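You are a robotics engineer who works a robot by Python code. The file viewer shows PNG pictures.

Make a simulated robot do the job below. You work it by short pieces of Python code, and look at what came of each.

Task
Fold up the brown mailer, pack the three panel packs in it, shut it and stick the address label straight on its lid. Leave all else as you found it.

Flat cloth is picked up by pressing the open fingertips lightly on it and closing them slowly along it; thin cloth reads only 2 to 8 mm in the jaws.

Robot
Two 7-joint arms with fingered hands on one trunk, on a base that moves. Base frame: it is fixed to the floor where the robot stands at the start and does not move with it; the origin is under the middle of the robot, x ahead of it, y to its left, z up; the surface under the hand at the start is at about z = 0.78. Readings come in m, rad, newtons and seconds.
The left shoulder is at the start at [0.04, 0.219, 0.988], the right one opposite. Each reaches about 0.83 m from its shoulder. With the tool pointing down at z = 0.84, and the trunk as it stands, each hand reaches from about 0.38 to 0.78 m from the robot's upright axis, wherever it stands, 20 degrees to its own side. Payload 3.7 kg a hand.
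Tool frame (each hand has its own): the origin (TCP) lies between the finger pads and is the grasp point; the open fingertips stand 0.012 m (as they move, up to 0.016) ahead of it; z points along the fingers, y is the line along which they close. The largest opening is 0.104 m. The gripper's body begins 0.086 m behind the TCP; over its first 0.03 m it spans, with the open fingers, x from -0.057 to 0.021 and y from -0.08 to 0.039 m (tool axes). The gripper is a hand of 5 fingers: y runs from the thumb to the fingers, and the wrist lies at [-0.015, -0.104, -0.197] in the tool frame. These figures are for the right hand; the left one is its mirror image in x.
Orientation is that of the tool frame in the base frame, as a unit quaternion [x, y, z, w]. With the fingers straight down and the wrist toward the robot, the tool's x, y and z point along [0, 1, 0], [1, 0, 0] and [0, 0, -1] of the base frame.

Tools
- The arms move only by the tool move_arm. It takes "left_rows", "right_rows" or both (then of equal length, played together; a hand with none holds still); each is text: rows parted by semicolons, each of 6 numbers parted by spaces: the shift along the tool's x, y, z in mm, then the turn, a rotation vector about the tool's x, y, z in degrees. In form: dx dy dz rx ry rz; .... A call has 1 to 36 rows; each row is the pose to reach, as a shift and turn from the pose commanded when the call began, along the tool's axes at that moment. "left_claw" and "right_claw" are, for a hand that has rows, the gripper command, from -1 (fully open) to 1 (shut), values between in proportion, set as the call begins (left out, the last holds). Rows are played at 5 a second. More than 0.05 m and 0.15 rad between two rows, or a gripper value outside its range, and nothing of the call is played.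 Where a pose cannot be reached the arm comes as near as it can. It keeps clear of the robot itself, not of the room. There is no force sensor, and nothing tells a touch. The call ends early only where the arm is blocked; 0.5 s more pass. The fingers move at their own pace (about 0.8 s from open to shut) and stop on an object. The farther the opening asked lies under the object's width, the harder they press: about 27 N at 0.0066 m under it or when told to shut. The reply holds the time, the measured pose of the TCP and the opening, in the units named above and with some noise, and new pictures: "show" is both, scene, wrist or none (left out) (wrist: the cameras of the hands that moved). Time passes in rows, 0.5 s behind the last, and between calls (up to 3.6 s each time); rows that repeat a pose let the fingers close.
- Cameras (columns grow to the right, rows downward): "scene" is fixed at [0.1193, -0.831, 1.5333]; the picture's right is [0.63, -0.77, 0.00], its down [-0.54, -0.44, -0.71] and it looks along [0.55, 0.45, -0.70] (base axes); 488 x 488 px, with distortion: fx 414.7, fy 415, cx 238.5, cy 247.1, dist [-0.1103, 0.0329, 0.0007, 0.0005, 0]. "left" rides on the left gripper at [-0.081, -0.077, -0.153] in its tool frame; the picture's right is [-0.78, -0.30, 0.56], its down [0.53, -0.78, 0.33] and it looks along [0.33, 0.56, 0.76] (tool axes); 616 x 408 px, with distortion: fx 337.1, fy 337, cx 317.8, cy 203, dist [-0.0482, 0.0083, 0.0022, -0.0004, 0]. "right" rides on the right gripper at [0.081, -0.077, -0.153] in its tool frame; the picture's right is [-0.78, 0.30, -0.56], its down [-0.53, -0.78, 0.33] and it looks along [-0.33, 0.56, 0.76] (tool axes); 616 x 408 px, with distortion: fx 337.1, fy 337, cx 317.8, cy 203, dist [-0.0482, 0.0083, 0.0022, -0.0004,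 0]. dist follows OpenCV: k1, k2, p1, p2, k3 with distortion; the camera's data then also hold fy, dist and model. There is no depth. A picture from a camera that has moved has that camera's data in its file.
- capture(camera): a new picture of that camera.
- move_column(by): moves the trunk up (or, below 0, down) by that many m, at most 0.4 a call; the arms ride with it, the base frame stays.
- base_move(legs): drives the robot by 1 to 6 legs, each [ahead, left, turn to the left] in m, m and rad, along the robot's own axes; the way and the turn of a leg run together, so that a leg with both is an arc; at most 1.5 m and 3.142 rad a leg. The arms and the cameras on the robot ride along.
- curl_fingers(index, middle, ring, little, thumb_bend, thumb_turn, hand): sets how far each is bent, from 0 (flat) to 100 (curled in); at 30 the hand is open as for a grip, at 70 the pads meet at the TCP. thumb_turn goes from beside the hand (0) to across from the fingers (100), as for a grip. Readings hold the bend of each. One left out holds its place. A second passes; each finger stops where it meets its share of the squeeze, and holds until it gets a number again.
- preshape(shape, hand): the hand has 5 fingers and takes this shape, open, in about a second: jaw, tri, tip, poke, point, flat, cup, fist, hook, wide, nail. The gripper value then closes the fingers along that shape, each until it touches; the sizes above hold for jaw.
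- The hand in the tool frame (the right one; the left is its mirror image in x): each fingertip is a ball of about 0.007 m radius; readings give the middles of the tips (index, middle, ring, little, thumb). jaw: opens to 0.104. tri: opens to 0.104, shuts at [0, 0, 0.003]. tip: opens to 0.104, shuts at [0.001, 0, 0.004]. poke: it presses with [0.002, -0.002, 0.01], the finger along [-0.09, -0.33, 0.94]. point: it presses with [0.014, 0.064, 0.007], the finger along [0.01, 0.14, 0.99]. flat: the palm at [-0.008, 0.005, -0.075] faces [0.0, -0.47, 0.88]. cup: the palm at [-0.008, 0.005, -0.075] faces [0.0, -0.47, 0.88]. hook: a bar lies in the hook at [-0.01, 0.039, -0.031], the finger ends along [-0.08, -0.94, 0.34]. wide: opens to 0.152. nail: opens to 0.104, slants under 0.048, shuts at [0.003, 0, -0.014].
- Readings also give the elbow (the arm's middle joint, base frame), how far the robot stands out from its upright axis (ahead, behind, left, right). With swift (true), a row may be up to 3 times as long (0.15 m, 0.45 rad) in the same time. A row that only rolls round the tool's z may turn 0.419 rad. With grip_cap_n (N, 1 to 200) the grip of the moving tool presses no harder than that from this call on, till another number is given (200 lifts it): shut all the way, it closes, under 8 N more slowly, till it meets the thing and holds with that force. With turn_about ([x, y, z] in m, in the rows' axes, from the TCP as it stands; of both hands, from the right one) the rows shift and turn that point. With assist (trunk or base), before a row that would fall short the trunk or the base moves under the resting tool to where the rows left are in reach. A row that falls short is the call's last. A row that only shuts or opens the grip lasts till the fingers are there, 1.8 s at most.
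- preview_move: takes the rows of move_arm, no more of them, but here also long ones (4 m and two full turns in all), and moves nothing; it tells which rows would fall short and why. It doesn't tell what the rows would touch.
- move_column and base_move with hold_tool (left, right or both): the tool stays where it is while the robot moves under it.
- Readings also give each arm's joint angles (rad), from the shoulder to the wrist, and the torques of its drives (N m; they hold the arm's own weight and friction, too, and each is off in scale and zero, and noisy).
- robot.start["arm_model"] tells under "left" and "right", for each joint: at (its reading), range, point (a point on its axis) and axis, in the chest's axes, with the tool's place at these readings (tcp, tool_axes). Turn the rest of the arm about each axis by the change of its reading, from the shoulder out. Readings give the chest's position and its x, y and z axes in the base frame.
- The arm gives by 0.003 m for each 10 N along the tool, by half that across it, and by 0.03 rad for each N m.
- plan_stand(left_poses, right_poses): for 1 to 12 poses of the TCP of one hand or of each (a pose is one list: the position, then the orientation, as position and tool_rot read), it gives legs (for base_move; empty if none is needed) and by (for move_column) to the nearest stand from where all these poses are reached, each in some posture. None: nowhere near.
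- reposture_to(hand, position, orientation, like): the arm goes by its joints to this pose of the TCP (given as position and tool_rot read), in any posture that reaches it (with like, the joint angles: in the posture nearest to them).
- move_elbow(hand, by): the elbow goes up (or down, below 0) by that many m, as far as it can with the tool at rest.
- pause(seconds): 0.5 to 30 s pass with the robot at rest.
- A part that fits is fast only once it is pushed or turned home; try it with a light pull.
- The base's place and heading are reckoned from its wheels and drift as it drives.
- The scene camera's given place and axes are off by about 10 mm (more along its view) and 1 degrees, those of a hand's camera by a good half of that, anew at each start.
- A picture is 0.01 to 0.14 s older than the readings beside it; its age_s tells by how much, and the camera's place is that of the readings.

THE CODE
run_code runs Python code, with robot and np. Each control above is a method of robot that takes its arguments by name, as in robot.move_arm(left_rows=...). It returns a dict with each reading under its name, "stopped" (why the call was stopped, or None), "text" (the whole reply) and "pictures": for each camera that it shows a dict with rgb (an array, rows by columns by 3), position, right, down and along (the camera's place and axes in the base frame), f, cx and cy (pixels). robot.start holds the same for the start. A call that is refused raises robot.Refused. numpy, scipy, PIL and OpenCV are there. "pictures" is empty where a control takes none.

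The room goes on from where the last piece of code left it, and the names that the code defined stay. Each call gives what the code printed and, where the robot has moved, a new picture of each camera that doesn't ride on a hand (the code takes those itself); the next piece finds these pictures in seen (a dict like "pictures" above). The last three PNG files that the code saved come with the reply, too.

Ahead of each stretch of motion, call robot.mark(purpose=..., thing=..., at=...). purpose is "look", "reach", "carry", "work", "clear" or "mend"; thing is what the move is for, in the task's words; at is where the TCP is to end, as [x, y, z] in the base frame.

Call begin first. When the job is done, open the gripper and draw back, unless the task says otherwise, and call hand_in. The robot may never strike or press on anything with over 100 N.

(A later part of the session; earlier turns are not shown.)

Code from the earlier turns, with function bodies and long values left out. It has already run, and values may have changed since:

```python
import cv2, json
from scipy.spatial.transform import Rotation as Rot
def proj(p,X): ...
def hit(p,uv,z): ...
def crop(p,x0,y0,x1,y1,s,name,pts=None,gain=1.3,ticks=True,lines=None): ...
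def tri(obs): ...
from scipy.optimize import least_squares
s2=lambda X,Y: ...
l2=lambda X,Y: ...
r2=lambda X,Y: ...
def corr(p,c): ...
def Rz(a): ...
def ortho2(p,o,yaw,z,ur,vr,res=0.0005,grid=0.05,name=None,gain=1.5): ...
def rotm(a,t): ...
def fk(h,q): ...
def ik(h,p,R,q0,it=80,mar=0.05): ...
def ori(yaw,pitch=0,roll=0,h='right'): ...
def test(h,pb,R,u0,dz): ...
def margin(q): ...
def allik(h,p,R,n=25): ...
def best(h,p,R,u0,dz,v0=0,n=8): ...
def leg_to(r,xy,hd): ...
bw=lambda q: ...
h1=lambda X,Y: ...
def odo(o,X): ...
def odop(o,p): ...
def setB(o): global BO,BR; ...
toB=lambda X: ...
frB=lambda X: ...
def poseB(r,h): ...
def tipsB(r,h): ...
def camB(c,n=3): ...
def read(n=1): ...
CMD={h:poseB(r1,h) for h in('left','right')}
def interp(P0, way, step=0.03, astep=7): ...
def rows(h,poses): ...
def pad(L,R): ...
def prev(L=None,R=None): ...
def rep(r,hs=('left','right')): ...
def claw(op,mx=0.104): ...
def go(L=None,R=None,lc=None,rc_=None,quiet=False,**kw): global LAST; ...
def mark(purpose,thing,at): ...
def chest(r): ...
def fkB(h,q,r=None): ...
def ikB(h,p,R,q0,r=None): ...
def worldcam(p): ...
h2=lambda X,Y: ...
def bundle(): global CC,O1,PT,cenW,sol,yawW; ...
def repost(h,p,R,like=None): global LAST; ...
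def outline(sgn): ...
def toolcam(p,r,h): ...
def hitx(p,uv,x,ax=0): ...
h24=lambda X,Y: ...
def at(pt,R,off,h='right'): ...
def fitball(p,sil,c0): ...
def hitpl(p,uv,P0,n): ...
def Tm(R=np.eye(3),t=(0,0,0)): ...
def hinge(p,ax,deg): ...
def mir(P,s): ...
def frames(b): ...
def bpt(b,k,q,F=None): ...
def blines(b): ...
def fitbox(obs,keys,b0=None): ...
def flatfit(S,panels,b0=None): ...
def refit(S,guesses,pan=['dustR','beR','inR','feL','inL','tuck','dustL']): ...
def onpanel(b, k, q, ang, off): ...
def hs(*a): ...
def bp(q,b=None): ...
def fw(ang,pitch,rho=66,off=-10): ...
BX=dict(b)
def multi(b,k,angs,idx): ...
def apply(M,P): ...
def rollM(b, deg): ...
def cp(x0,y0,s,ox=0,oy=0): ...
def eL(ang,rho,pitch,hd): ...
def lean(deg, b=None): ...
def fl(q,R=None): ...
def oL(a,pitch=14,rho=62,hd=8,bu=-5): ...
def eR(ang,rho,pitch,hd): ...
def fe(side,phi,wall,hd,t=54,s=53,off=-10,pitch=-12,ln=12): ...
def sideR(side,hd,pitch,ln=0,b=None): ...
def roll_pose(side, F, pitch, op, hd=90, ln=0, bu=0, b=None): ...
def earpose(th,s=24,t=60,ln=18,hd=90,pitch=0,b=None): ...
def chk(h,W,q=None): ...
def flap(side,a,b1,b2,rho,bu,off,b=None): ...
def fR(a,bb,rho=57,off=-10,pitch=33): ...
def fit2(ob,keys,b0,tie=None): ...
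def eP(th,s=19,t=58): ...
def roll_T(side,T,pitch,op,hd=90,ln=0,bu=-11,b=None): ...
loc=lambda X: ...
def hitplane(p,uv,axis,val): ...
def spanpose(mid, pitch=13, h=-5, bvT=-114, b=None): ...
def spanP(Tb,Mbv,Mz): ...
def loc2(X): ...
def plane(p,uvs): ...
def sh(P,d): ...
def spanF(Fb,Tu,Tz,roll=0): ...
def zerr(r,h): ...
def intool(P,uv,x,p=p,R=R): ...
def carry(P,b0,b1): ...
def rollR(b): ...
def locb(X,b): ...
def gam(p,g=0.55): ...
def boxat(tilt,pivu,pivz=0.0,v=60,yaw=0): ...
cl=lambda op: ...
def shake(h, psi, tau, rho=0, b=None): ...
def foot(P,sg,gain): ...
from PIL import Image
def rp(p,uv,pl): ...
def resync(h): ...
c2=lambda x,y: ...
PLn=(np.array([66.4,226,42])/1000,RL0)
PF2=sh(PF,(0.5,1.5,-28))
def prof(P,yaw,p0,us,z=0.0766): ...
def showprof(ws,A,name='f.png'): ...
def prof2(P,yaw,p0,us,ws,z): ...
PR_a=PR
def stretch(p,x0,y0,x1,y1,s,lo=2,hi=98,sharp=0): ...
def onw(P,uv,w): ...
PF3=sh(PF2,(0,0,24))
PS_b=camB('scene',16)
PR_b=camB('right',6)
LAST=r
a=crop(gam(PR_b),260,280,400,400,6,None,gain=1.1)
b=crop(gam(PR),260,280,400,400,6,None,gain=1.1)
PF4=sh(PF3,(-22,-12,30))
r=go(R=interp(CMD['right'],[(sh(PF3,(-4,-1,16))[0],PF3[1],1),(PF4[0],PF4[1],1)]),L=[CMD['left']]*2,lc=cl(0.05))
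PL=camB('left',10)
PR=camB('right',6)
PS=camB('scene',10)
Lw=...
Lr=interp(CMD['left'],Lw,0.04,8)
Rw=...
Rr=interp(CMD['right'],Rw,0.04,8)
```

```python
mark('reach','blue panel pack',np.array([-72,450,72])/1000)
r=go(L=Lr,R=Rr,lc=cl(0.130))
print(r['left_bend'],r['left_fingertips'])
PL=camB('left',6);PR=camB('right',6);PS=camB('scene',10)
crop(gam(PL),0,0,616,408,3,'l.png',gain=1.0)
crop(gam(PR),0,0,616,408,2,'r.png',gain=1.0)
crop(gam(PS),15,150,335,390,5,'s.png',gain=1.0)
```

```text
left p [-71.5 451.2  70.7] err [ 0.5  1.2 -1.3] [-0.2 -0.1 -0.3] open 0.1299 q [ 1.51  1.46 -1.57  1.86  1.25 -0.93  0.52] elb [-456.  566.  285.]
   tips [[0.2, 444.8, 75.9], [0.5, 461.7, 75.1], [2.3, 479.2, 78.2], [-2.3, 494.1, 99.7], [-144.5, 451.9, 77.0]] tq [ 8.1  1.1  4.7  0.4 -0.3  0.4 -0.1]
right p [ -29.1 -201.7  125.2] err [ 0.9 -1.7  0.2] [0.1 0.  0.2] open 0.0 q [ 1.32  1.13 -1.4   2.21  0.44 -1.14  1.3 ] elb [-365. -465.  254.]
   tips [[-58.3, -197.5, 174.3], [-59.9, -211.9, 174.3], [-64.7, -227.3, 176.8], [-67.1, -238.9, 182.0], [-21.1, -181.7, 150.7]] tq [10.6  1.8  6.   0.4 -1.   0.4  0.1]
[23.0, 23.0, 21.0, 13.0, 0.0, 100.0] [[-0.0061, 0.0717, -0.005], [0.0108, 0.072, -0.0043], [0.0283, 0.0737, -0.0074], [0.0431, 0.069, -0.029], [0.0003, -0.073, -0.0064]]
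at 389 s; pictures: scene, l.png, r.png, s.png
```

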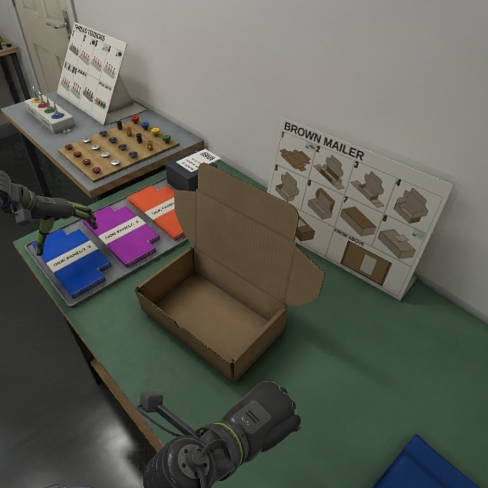

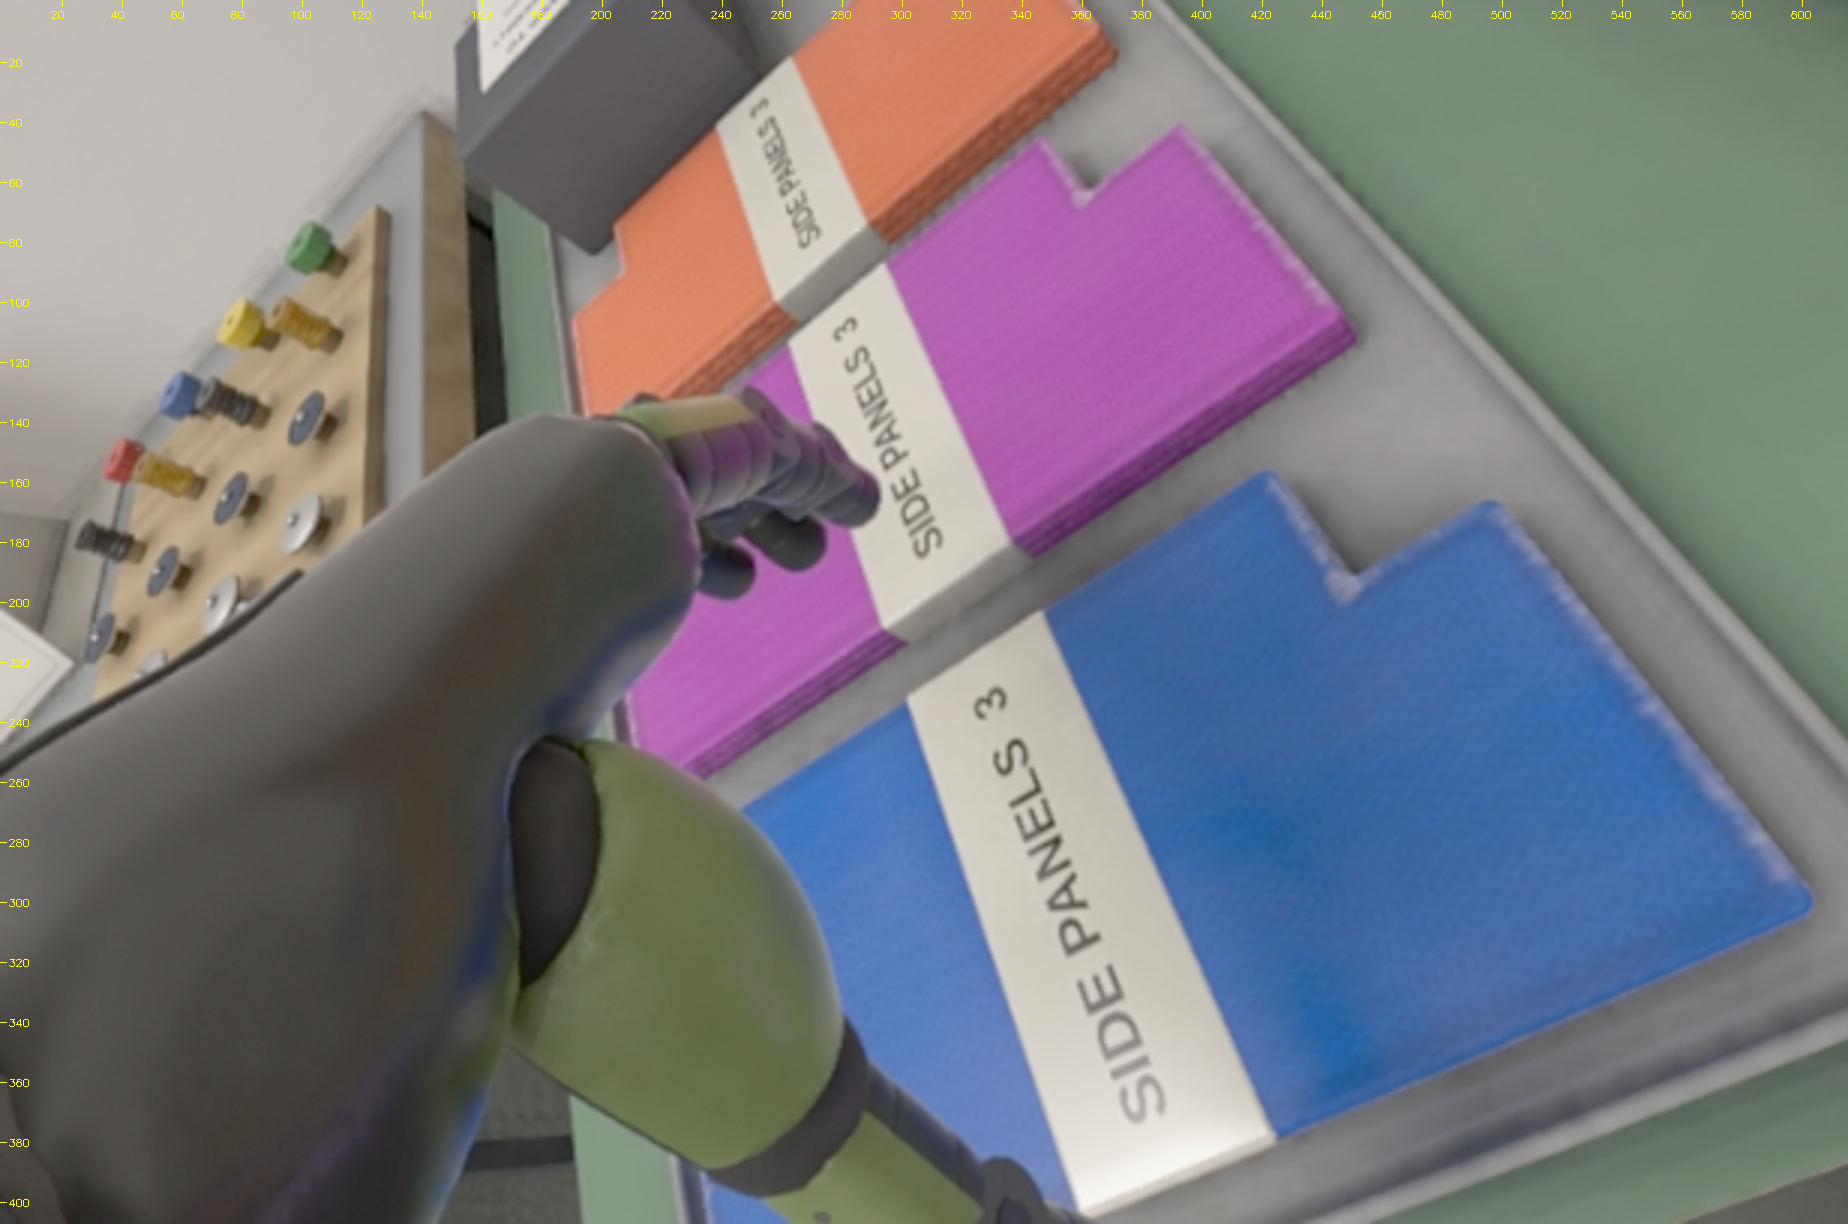

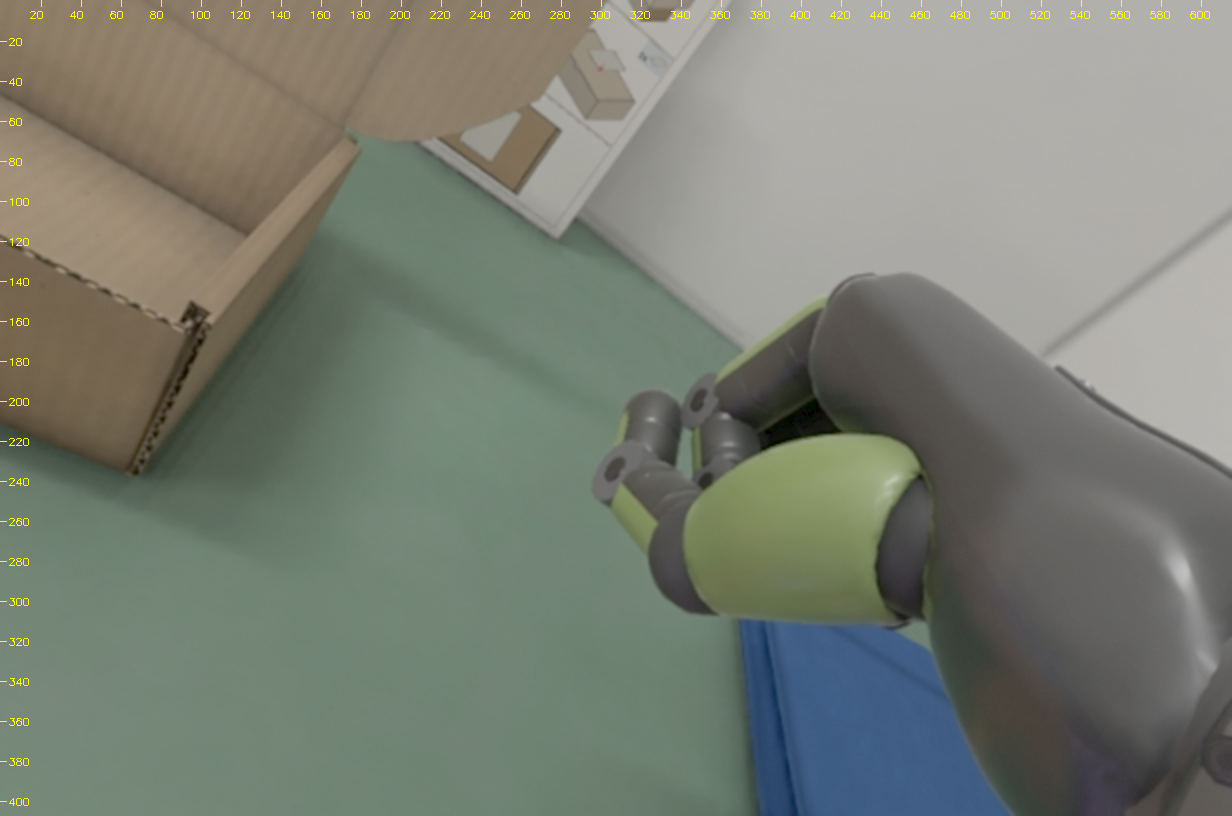

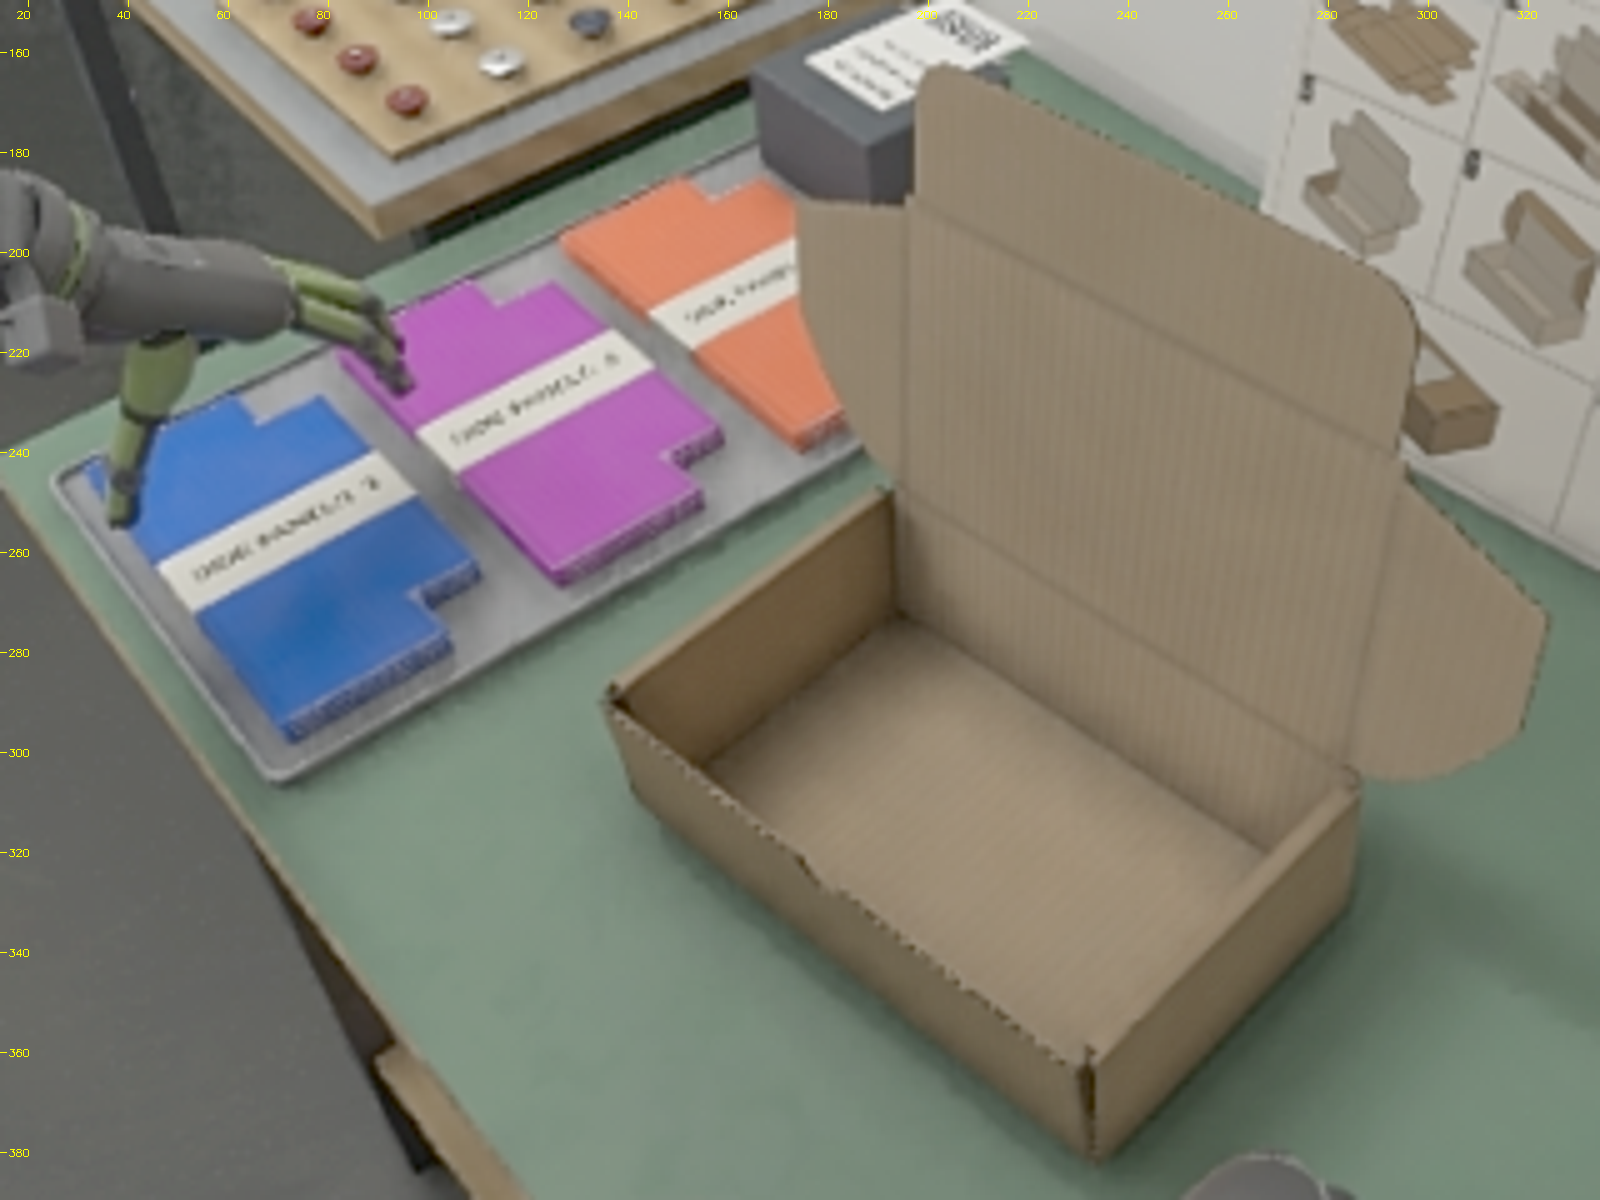

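```python
cL=cp(0,0,3); cS=cp(15,150,5); cR=cp(0,0,2)
for n,a,b in [('band far R',(1042,611),(417,495)),('band far L',(908,700),(378,452)),('band near R',(1277,1137),(195,613)),('band near L',(1080,1215),(158,565)),('pur near R',(1011,543),(458,477)),('pur near L',(882,628),(417,430)),('pur far R',(886,262),(656,368)),('pur far L',(788,342),(614,327))]:
    X,e=tri([(PL,cL(*a)),(PS,cS(*b))]); print(n,(X*1000).round(1),e,(hit(PL,[cL(*a)],0.020)[0]*1000).round(1))
for n,a,z in [('blue NR',(1816,905),20),('blue notch FR',(1497,497),20),('blue FR',(1270,468),20),('blue far L',(745,808),20),('pur NR',(1345,312),20),('pur near left',(700,765),20),('pur band bottom R',(1032,560),3),('pur band bottom L',(905,643),3),('rim',(1848,1030),9),('rim',(1360,1215),9),('orange band near R',(870,225),20),('orange band near L',(776,300),20),('orange band far R',(793,56),20),('orange band far L',(716,123),20),('block bottom L',(594,254),3),('block bottom R',(760,72),3),('block top NL',(462,160),78)]:
    print(n,(hit(PL,[cL(*a)],z/1000)[0]*1000).round(1))
for n,a,z in [('FR bottom',(135,474),-2),('FR top',(207,322),76.6),('BR top',(360,148),76.6)]:
    print(n,(hit(PR,[cR(*a)],z/1000)[0]*1000).round(1))
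for n,a,b in [('FR bottom',(135,474),(1097,1165)),('FR top',(207,322),(1098,1066)),('BR top',(360,148),(1359,793))]:
    X,e=tri([(PR,cR(*a)),(PS,cS(*b))]); print(n,(X*1000).round(1),e)
print(bpt(BX,'base',[(-82,-140),(82,-140)])*1000)
```

```text
band far R [ -9.6 436.8  15.3] [array([-0.9, -0.8]), array([-0.2,  0.3])] [-13.5 435.   20. ]
band far L [ -9.2 481.   14.8] [array([-1.4, -1.1]), array([-0.2,  0.5])] [-14.  477.5  20. ]
band near R [-134.1  435.5   17.6] [array([-0.5, -1.8]), array([-0.4,  0.1])] [-135.   434.9   20. ]
band near L [-134.1  478.    19.5] [array([-0.2, -1.2]), array([-0.3,  0. ])] [-134.7  477.8   20. ]
pur near R [ 14.6 437.5  12.7] [array([-0.4, -0.3]), array([-0.1,  0.1])] [  8.8 435.1  20. ]
pur near L [ 14.6 481.3  15.5] [array([-1.5, -0.9]), array([-0.1,  0.5])] [  9.7 478.   20. ]
pur far R [138.2 436.6  15.4] [array([-0.9, -0.5]), array([-0. ,  0.3])] [130.6 434.6  20. ]
pur far L [139.6 481.4  15.9] [array([-1.8, -0.7]), array([0. , 0.7])] [131.1 477.5  20. ]
blue NR [-134.8  340.5   20. ]
blue notch FR [-49.  339.7  20. ]
blue FR [-14.7 372.4  20. ]
blue far L [-14.7 536.   20. ]
pur NR [  9.5 339.6  20. ]
pur near left [  6.1 548.7  20. ]
pur band bottom R [ 12.6 436.9   3. ]
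pur band bottom L [ 13.3 481.4   3. ]
rim [-151.8  346.2    9. ]
rim [-151.1  429.9    9. ]
orange band near R [151.5 434.3  20. ]
orange band near L [153.7 476.7  20. ]
orange band far R [273.8 434.2  20. ]
orange band far L [277.3 477.   20. ]
block bottom L [302.1 569.7   3. ]
block bottom R [318.9 456.6   3. ]
block top NL [285.5 563.3  78. ]
FR bottom [  6.6 -69.3  -2. ]
FR top [  6.1 -69.8  76.6]
BR top [170.  -50.3  76.6]
FR bottom [  5.4 -69.9  -0.6] [array([0.1, 0.4]), array([-0. , -0.2])]
FR top [  5.2 -71.2  76.6] [array([1.3, 2.1]), array([-0.4, -0.7])]
BR top [165.6 -51.7  78.4] [array([0.3, 0.6]), array([-0.2, -0.3])]
[[  4.91  -72.411   0.   ]
 [167.688 -52.424   0.   ]]
at 389 s; pictures: none, as the robot has not moved
```

```python
def top(P,u0,u1,v0,v1,z,s=4,gain=1.0,name=None):
    us=np.arange(u1,u0,-1/s); vs=np.arange(v1,v0,-1/s); VV,UU=np.meshgrid(vs,us)
    X=np.c_[UU.ravel(),VV.ravel(),0*UU.ravel()+z]/1000; uv=proj(P,X).reshape(UU.shape+(2,)).astype(np.float32)
    a=cv2.remap(gam(P)['rgb'],uv[...,0],uv[...,1],cv2.INTER_CUBIC); a=np.clip(a*float(gain),0,255).astype(np.uint8).copy()
    st=10 if s>=4 else 20
    for u in range(int(np.ceil(u0/st))*st,int(u1),st): y=int((u1-u)*s); cv2.line(a,(0,y),(6,y),(255,255,0)); cv2.putText(a,str(u),(8,y+4),0,0.4,(255,255,0),1)
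    for v in range(int(np.ceil(v0/(st*2)))*st*2,int(v1),st*2): x=int((v1-v)*s); cv2.line(a,(x,0),(x,6),(255,255,0)); cv2.putText(a,str(v),(x-12,18),0,0.4,(255,255,0),1)
    if name: Image.fromarray(a).save(name)
    return a
top(PL,-175,40,305,560,15,5,name='l.png'); print(PL['position']*1000)
```

```text
[-141.041  372.758  222.251]
at 389 s; pictures: l.png
```

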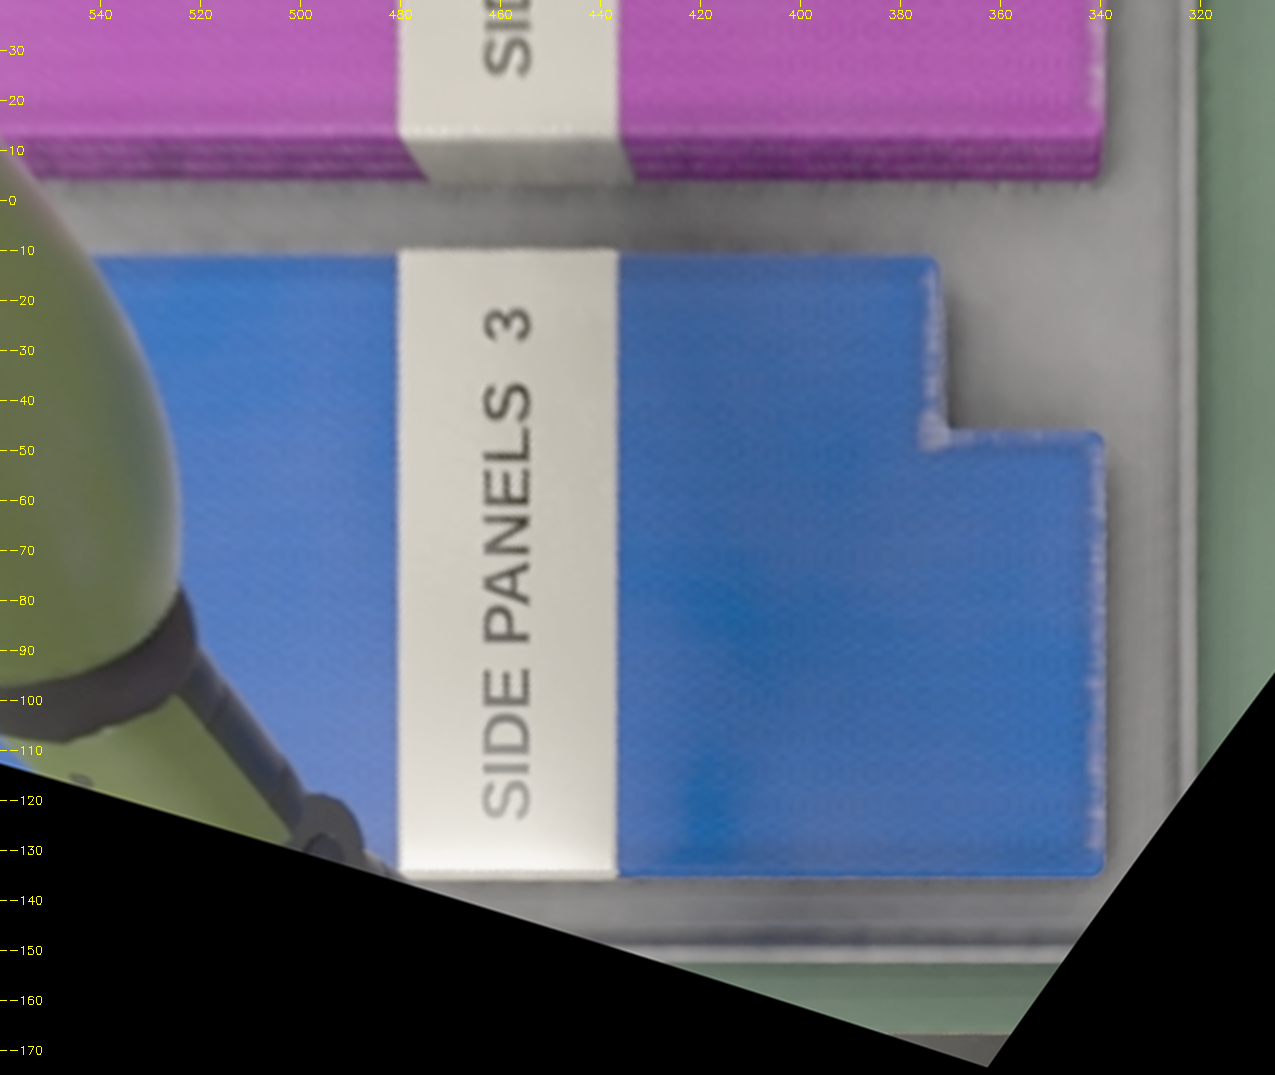

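```python
a=top(PL,-20,150,325,400,15,6); b=top(PR_b,-20,150,325,400,15,6); c_=top(PR_a,-20,150,325,400,15,6)
Image.fromarray(hs(a,b,c_)).save('l.png'); print(PR_b['position']*1000,PR_a['position']*1000)
```

```text
[-141.859  248.322  176.536] [-141.537  248.869  166.124]
at 389 s; pictures: l.png
```

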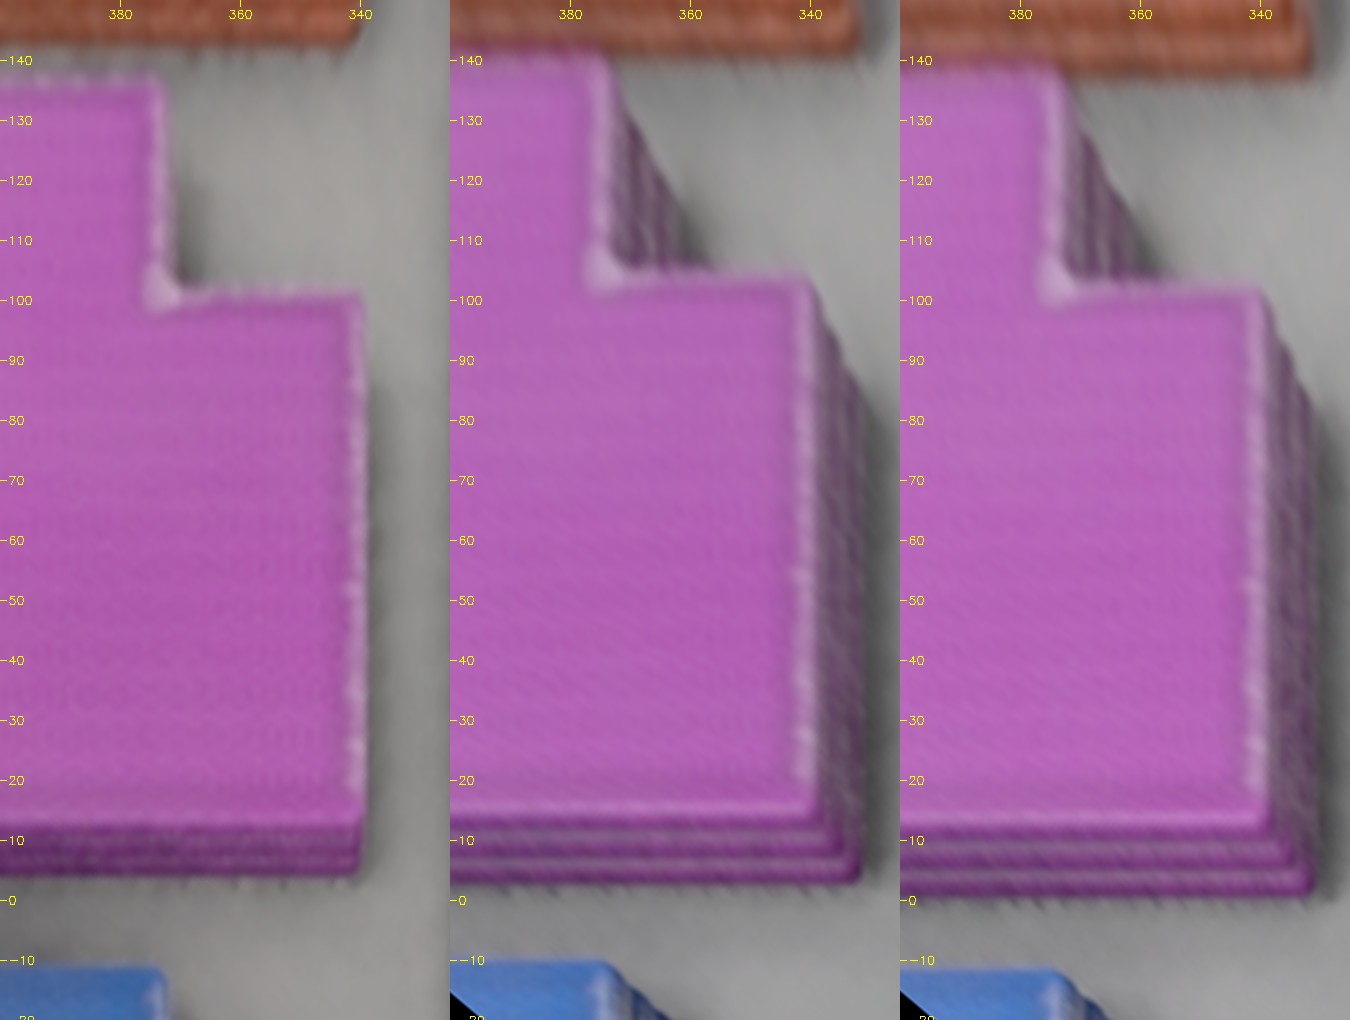

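```python
R0L=ori(0,0,0,'left')
G=(np.array([-72.2,453.5,7.5])/1000,R0L)
mark('reach','blue panel pack',G[0])
r=go(L=interp(CMD['left'],[(sh(G,(0,0,24))[0],R0L,2),(G[0],R0L,3)]))
PL=camB('left',6);PS=camB('scene',10)
crop(gam(PL),200,100,616,408,3.5,'l.png',gain=1.0)
crop(gam(PS),15,200,135,310,9,'s.png',gain=1.0)
```

```text
left p [-73.1 452.9   7.5] err [-0.9 -0.6  0. ] [-0.2  0.1 -0.3] open 0.1299 q [ 1.38  1.43 -1.63  1.82  1.14 -0.76  0.58] elb [-446.  559.  275.]
   tips [[-1.5, 446.5, 12.5], [-1.1, 463.4, 11.7], [0.7, 480.9, 14.7], [-3.9, 495.8, 36.3], [-146.1, 453.6, 14.0]] tq [ 8.9  3.8  4.5  0.1 -0.2  0.5 -0.1]
at 391 s; pictures: scene, l.png, s.png
```

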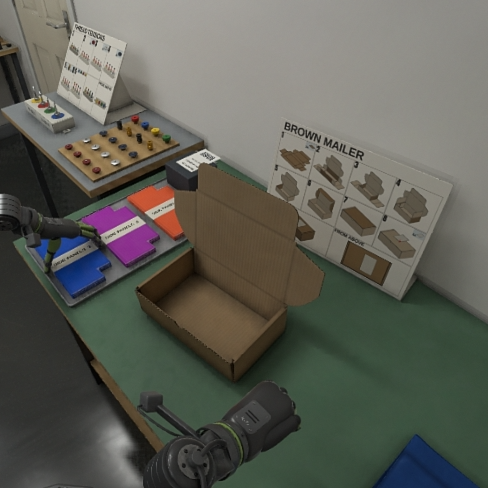

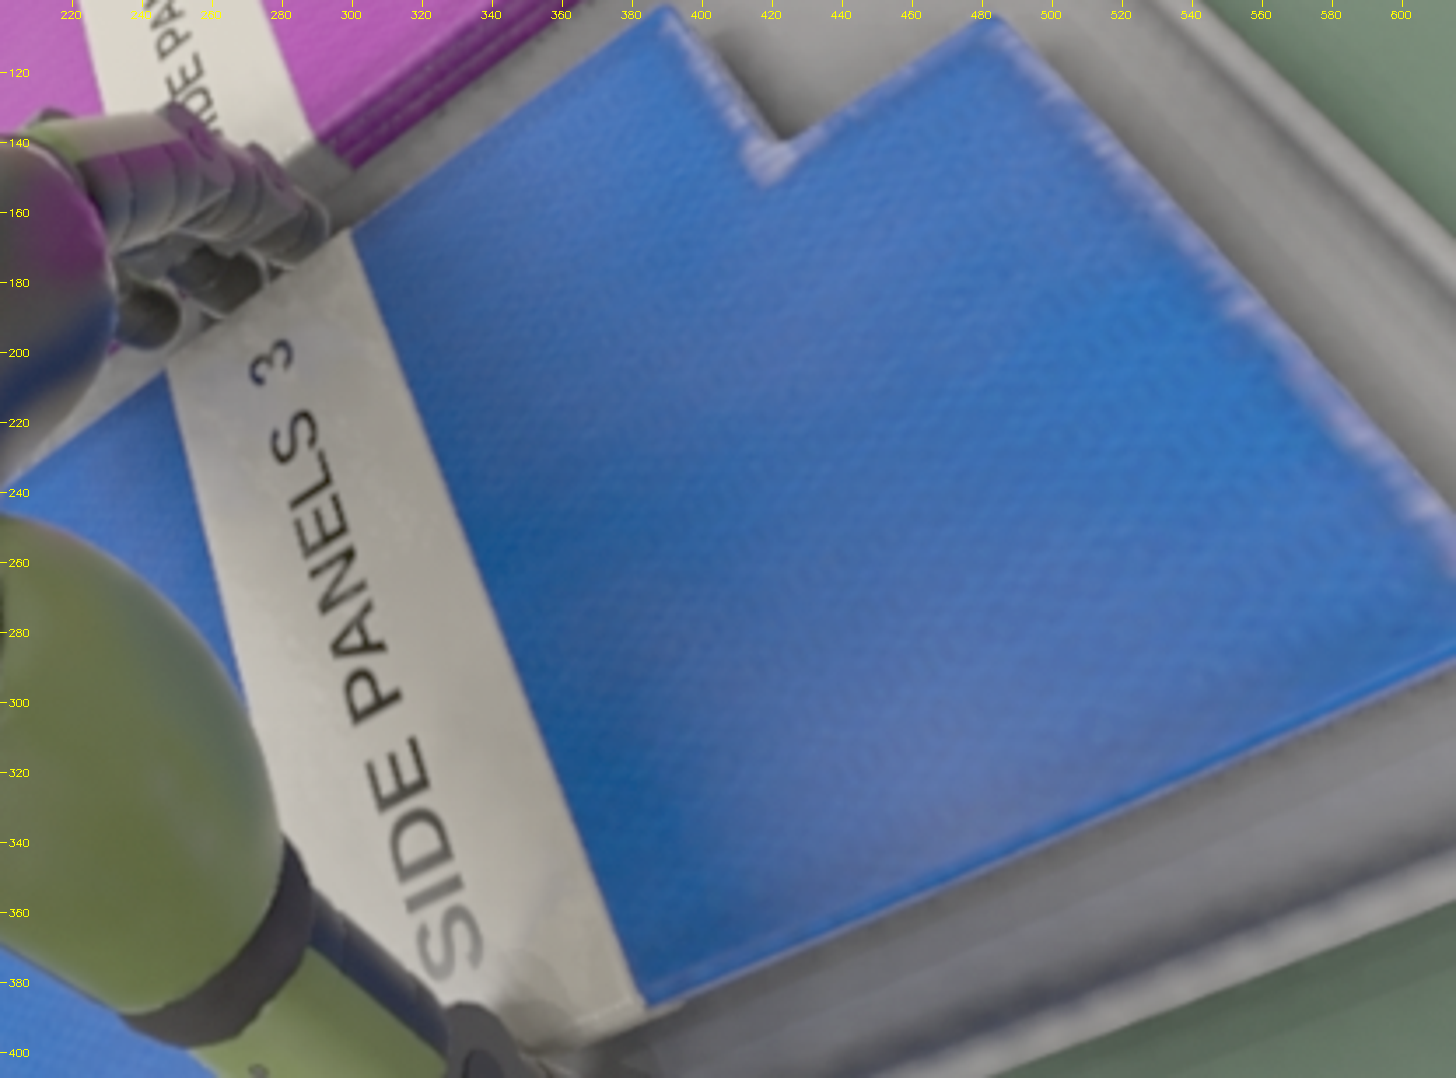

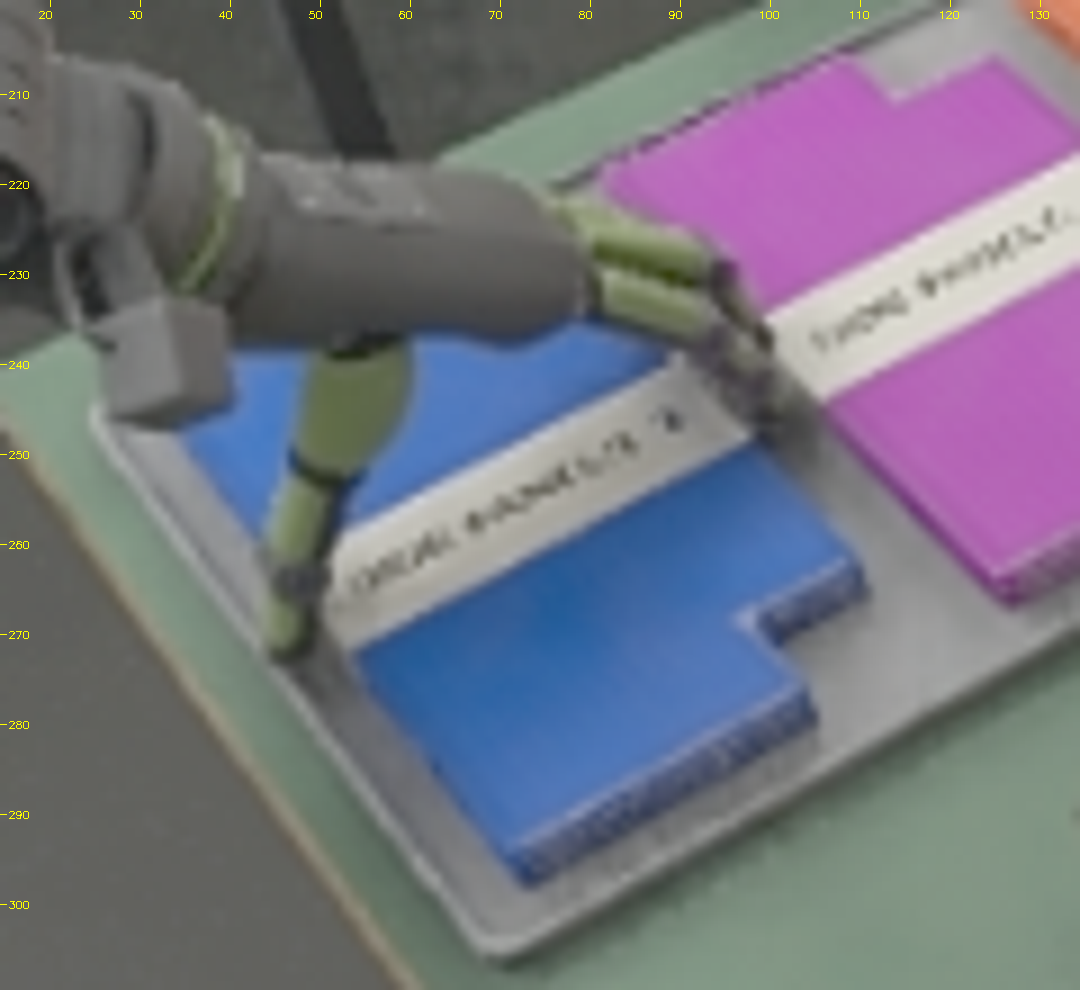

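```python
G2=sh(G,(0.5,0,-2.2))
r=go(L=[G2]*4,lc=1,grip_cap_n=15)
print(r['left_bend'])
mark('carry','blue panel pack',bpt(BX,'base',(0,0))[0])
r=go(L=interp(G2,[(sh(G2,(0,0,12))[0],R0L,1),(sh(G2,(4,-6,50))[0],R0L,1)]))
print(r['left_bend'],r['left_fingertips'])
PL=camB('left',6);PS=camB('scene',10)
crop(gam(PL),200,60,616,408,3.5,'l.png',gain=1.0)
crop(gam(PS),0,180,135,310,8,'s.png',gain=1.0)
```

```text
left p [-70.6 453.7   8.2] err [1.1 0.1 2.9] [-0.2 -0.9 -0.4] open 0.1222 q [ 1.38  1.44 -1.63  1.82  1.12 -0.74  0.59] elb [-446.  559.  275.]
   tips [[-3.7, 447.0, 11.7], [-4.0, 464.3, 8.6], [-4.3, 481.2, 12.8], [-14.0, 496.5, 28.4], [-141.9, 452.9, 12.2]] tq [ 6.3  4.2  2.8  0.   0.2 -0.1 -0.2]
[26.0, 26.0, 26.0, 31.0, 0.0, 100.0]
left p [-65.8 448.   56.7] err [ 1.2 -0.1  1.4] [-0.2 -0.1 -0.4] open 0.1179 q [ 1.45  1.44 -1.55  1.84  1.22 -0.9   0.53] elb [-448.  564.  283.]
   tips [[1.2, 441.4, 59.3], [0.8, 458.7, 56.1], [1.1, 473.9, 59.7], [-9.0, 490.9, 76.1], [-134.6, 446.5, 60.2]] tq [ 8.7  3.2  4.6 -0.3 -0.2  0.5 -0.1]
[26.0, 26.0, 26.0, 30.0, 3.0, 97.0] [[-0.0062, 0.067, -0.0024], [0.0111, 0.0665, 0.0007], [0.0263, 0.0667, -0.0029], [0.0432, 0.0566, -0.0194], [-0.0019, -0.0688, -0.0036]]
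at 393 s; pictures: scene, l.png, s.png
```

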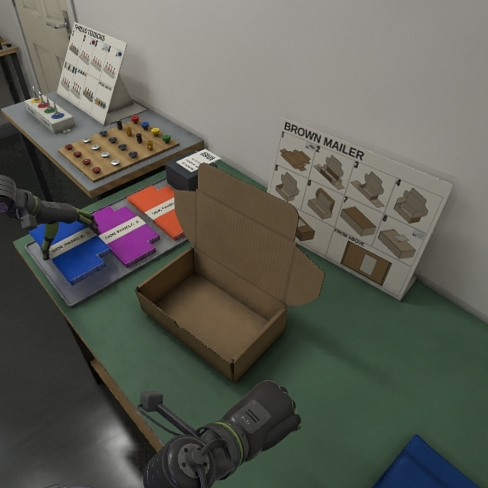

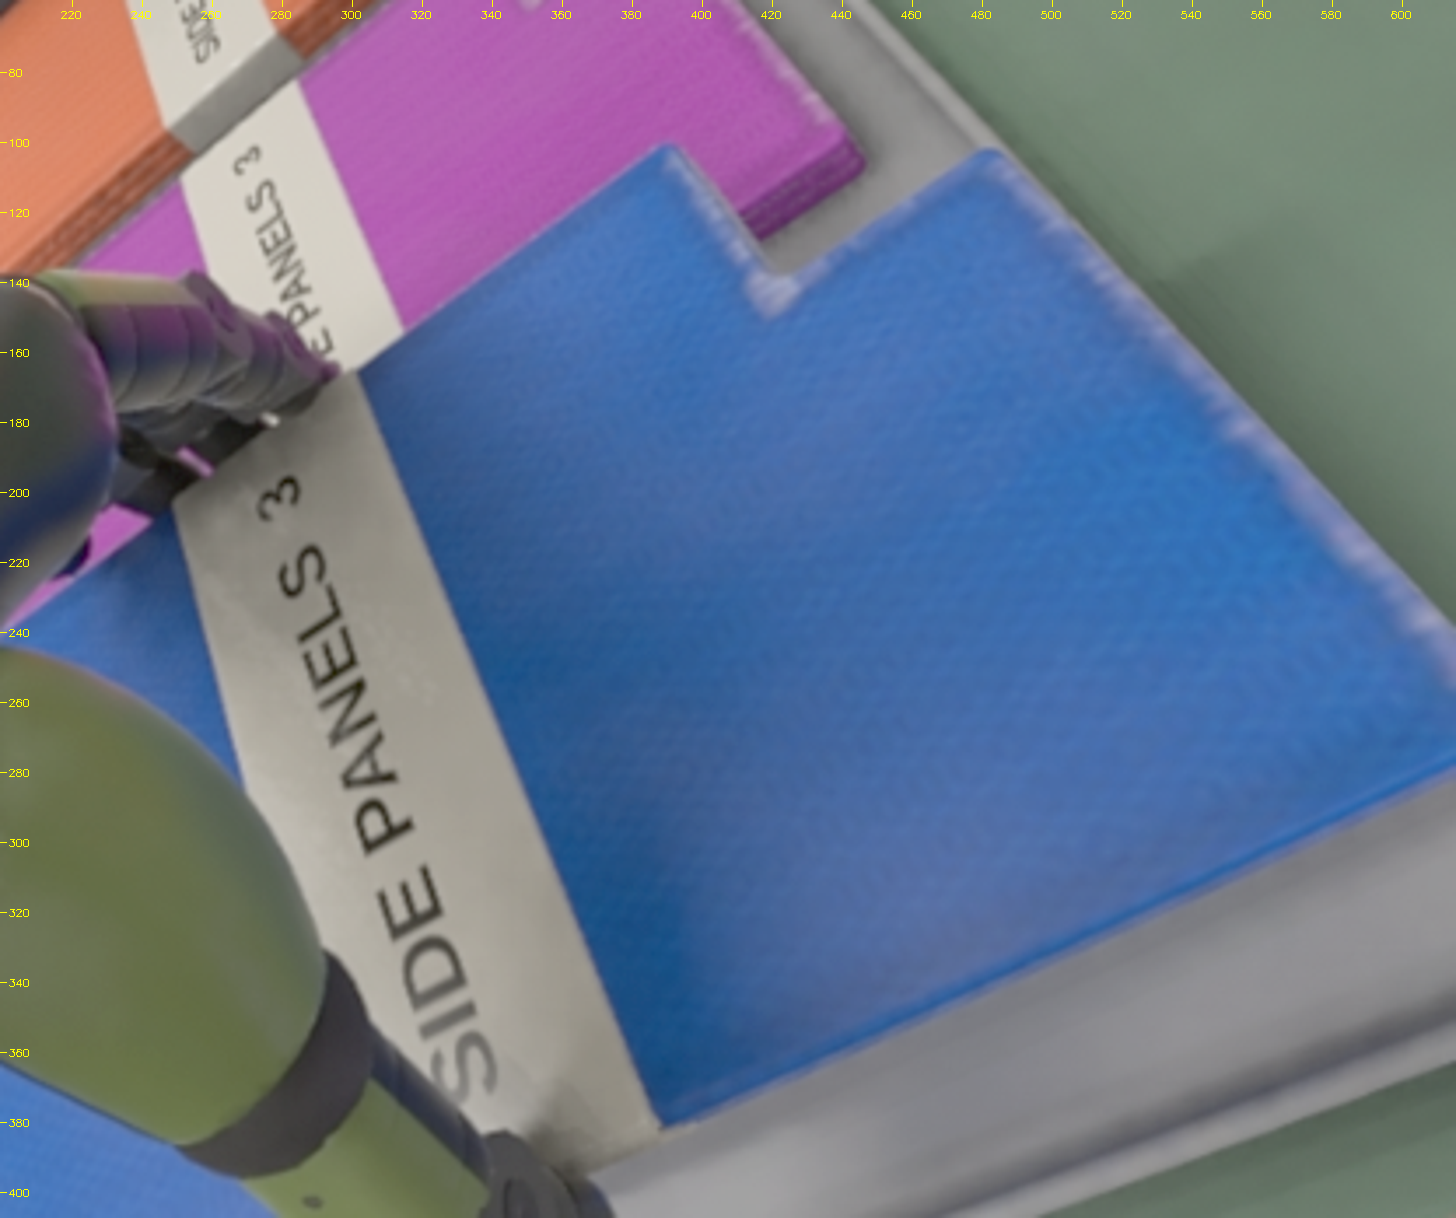

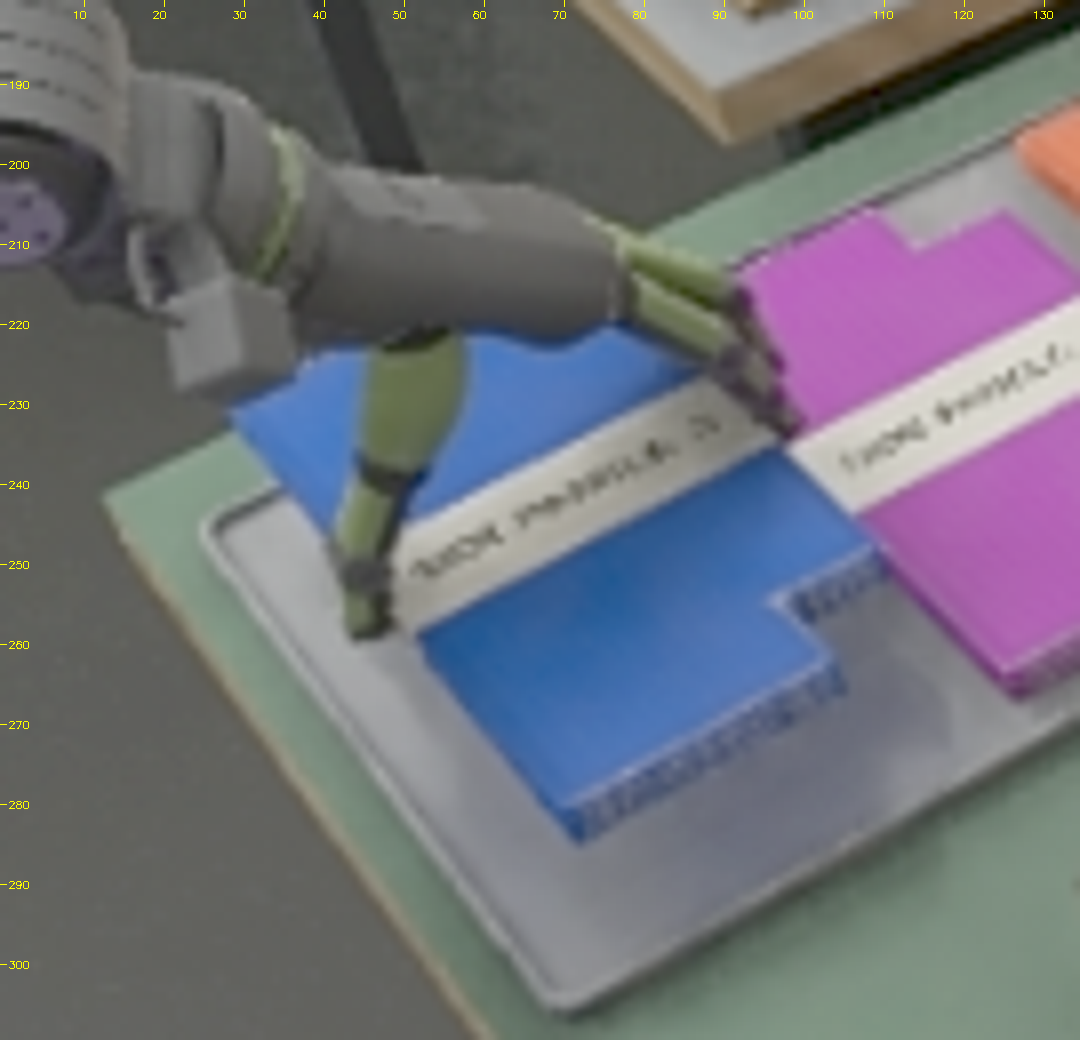

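```python
PKM={'FR':(61.5,-85.5),'NO':(26.3,-118.3),'bFR':(63.2,-22),'bFL':(63.2,22),'bNR':(-62.8,-22),'bNL':(-62.8,22),'NR':(-62,-118.3),'FL':(61.5,85.5),'NOL':(26.3,118.3),'NL':(-62,118.3)}
def fitpack(obs,Ph):
    def f(x):
        R_=Ph[1]@R0L.T@Rot.from_rotvec(x[3:]).as_matrix(); c=Ph[0]+Ph[1]@R0L.T@x[:3]/1000
        return np.concatenate([w*(proj(p,c+R_@np.r_[PKM[k],0]/1000)[0]-np.array(uv)) for p,k,uv,w in obs])
    s=least_squares(f,[0,5,7,0,0,0],x_scale=[1,1,1,.01,.01,.01]); print('offset',s.x[:3].round(1),'rot',np.degrees(s.x[3:]).round(1),'res',s.fun.round(1)); return s.x
c=cp(200,60,3.5); c2=cp(0,180,8)
ob=[(PL,'FR',c(672,143),1),(PL,'NO',c(990,146),1),(PL,'bFR',c(358,370),1),(PL,'bFL',c(172,497),1),(PL,'bNR',c(663,1130),1),
    (PS,'NR',c2(563,808),.5),(PS,'NO',c2(833,660),.5),(PS,'NL',c2(230,412),.5),(PS,'bNR',c2(418,633),.5)]
xp=fitpack(ob,poseB(LAST,'left')); xp=fitpack(ob[:5],poseB(LAST,'left'))
def overbox(z,du=0,dv=0,x=None,dy=0):
    R_=ori(BX['yaw']+dy-np.degrees(x[5]),0,0,'left'); c=bpt(BX,'base',(du,dv))[0]; o=R_@R0L.T@np.r_[x[0],x[1],0]/1000
    return (np.r_[(c-o)[:2],z/1000],R_)
BX.update(u=69.8,v=77.6,yaw=6.7)
H=overbox(102,-2,0,xp); print(H[0]*1000)
Lr=interp(CMD['left'],[(np.array([-45,400,105])/1000,ori(1,0,0,'left')),(np.array([10,230,118])/1000,ori(5,0,0,'left')),(sh(H,(-12,40,12))[0],H[1]),(H[0],H[1],2)],0.04)
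print(len(Lr)); prev(Lr); chk('left',Lr[::3]+[overbox(8,0,0,xp)])
```

```text
offset [-0.4  4.1  7.3] rot [1.1 1.7 1.5] res [-0.3  0.2 -0.1  0.3 -0.1 -1.7  0.6  0.9  0.   0.1 -0.3  0.2  0.   0.1 -0.6 -0.5 -0.7  0. ]
offset [-0.6  3.8  8.3] rot [1.5 2.3 1.8] res [-0.1  0.4  0.   0.1 -0.1 -1.6  0.2  1.  -0.   0.1]
[ 68.708  73.665 102.   ]
13
every row is in reach
left fingertips at the last pose, as now bent (base frame): [[0.58, -0.434, 0.888], [0.58, -0.417, 0.885], [0.581, -0.401, 0.889], [0.573, -0.384, 0.905], [0.445, -0.422, 0.889]]
[-56. 424.  80.] [ 1.49  1.37 -1.52  1.87  1.19 -1.    0.62] e 0.0000 m 0.64 elb [-426.  562.  283.]
[-23. 332. 110.] [ 1.56  1.12 -1.49  1.88  1.09 -1.2   0.89] e 0.0000 m 0.64 elb [-352.  531.  288.]
[ 10. 230. 118.] [ 1.58  0.8  -1.5   1.77  1.02 -1.34  1.12] e 0.0000 m 0.66 elb [-274.  468.  292.]
[ 42. 141. 115.] [ 1.58  0.52 -1.51  1.57  0.99 -1.37  1.19] e 0.0000 m 0.63 elb [-224.  392.  293.]
[ 69.  74. 102.] [ 1.56  0.28 -1.53  1.32  0.96 -1.35  1.19] e 0.0000 m 0.66 elb [-200.  323.  288.]
[71. 74.  8.] [ 1.42  0.27 -1.61  1.27  0.84 -1.21  1.26] e 0.0000 m 0.67 elb [-203.  318.  241.]
at 393 s; pictures: scene
```

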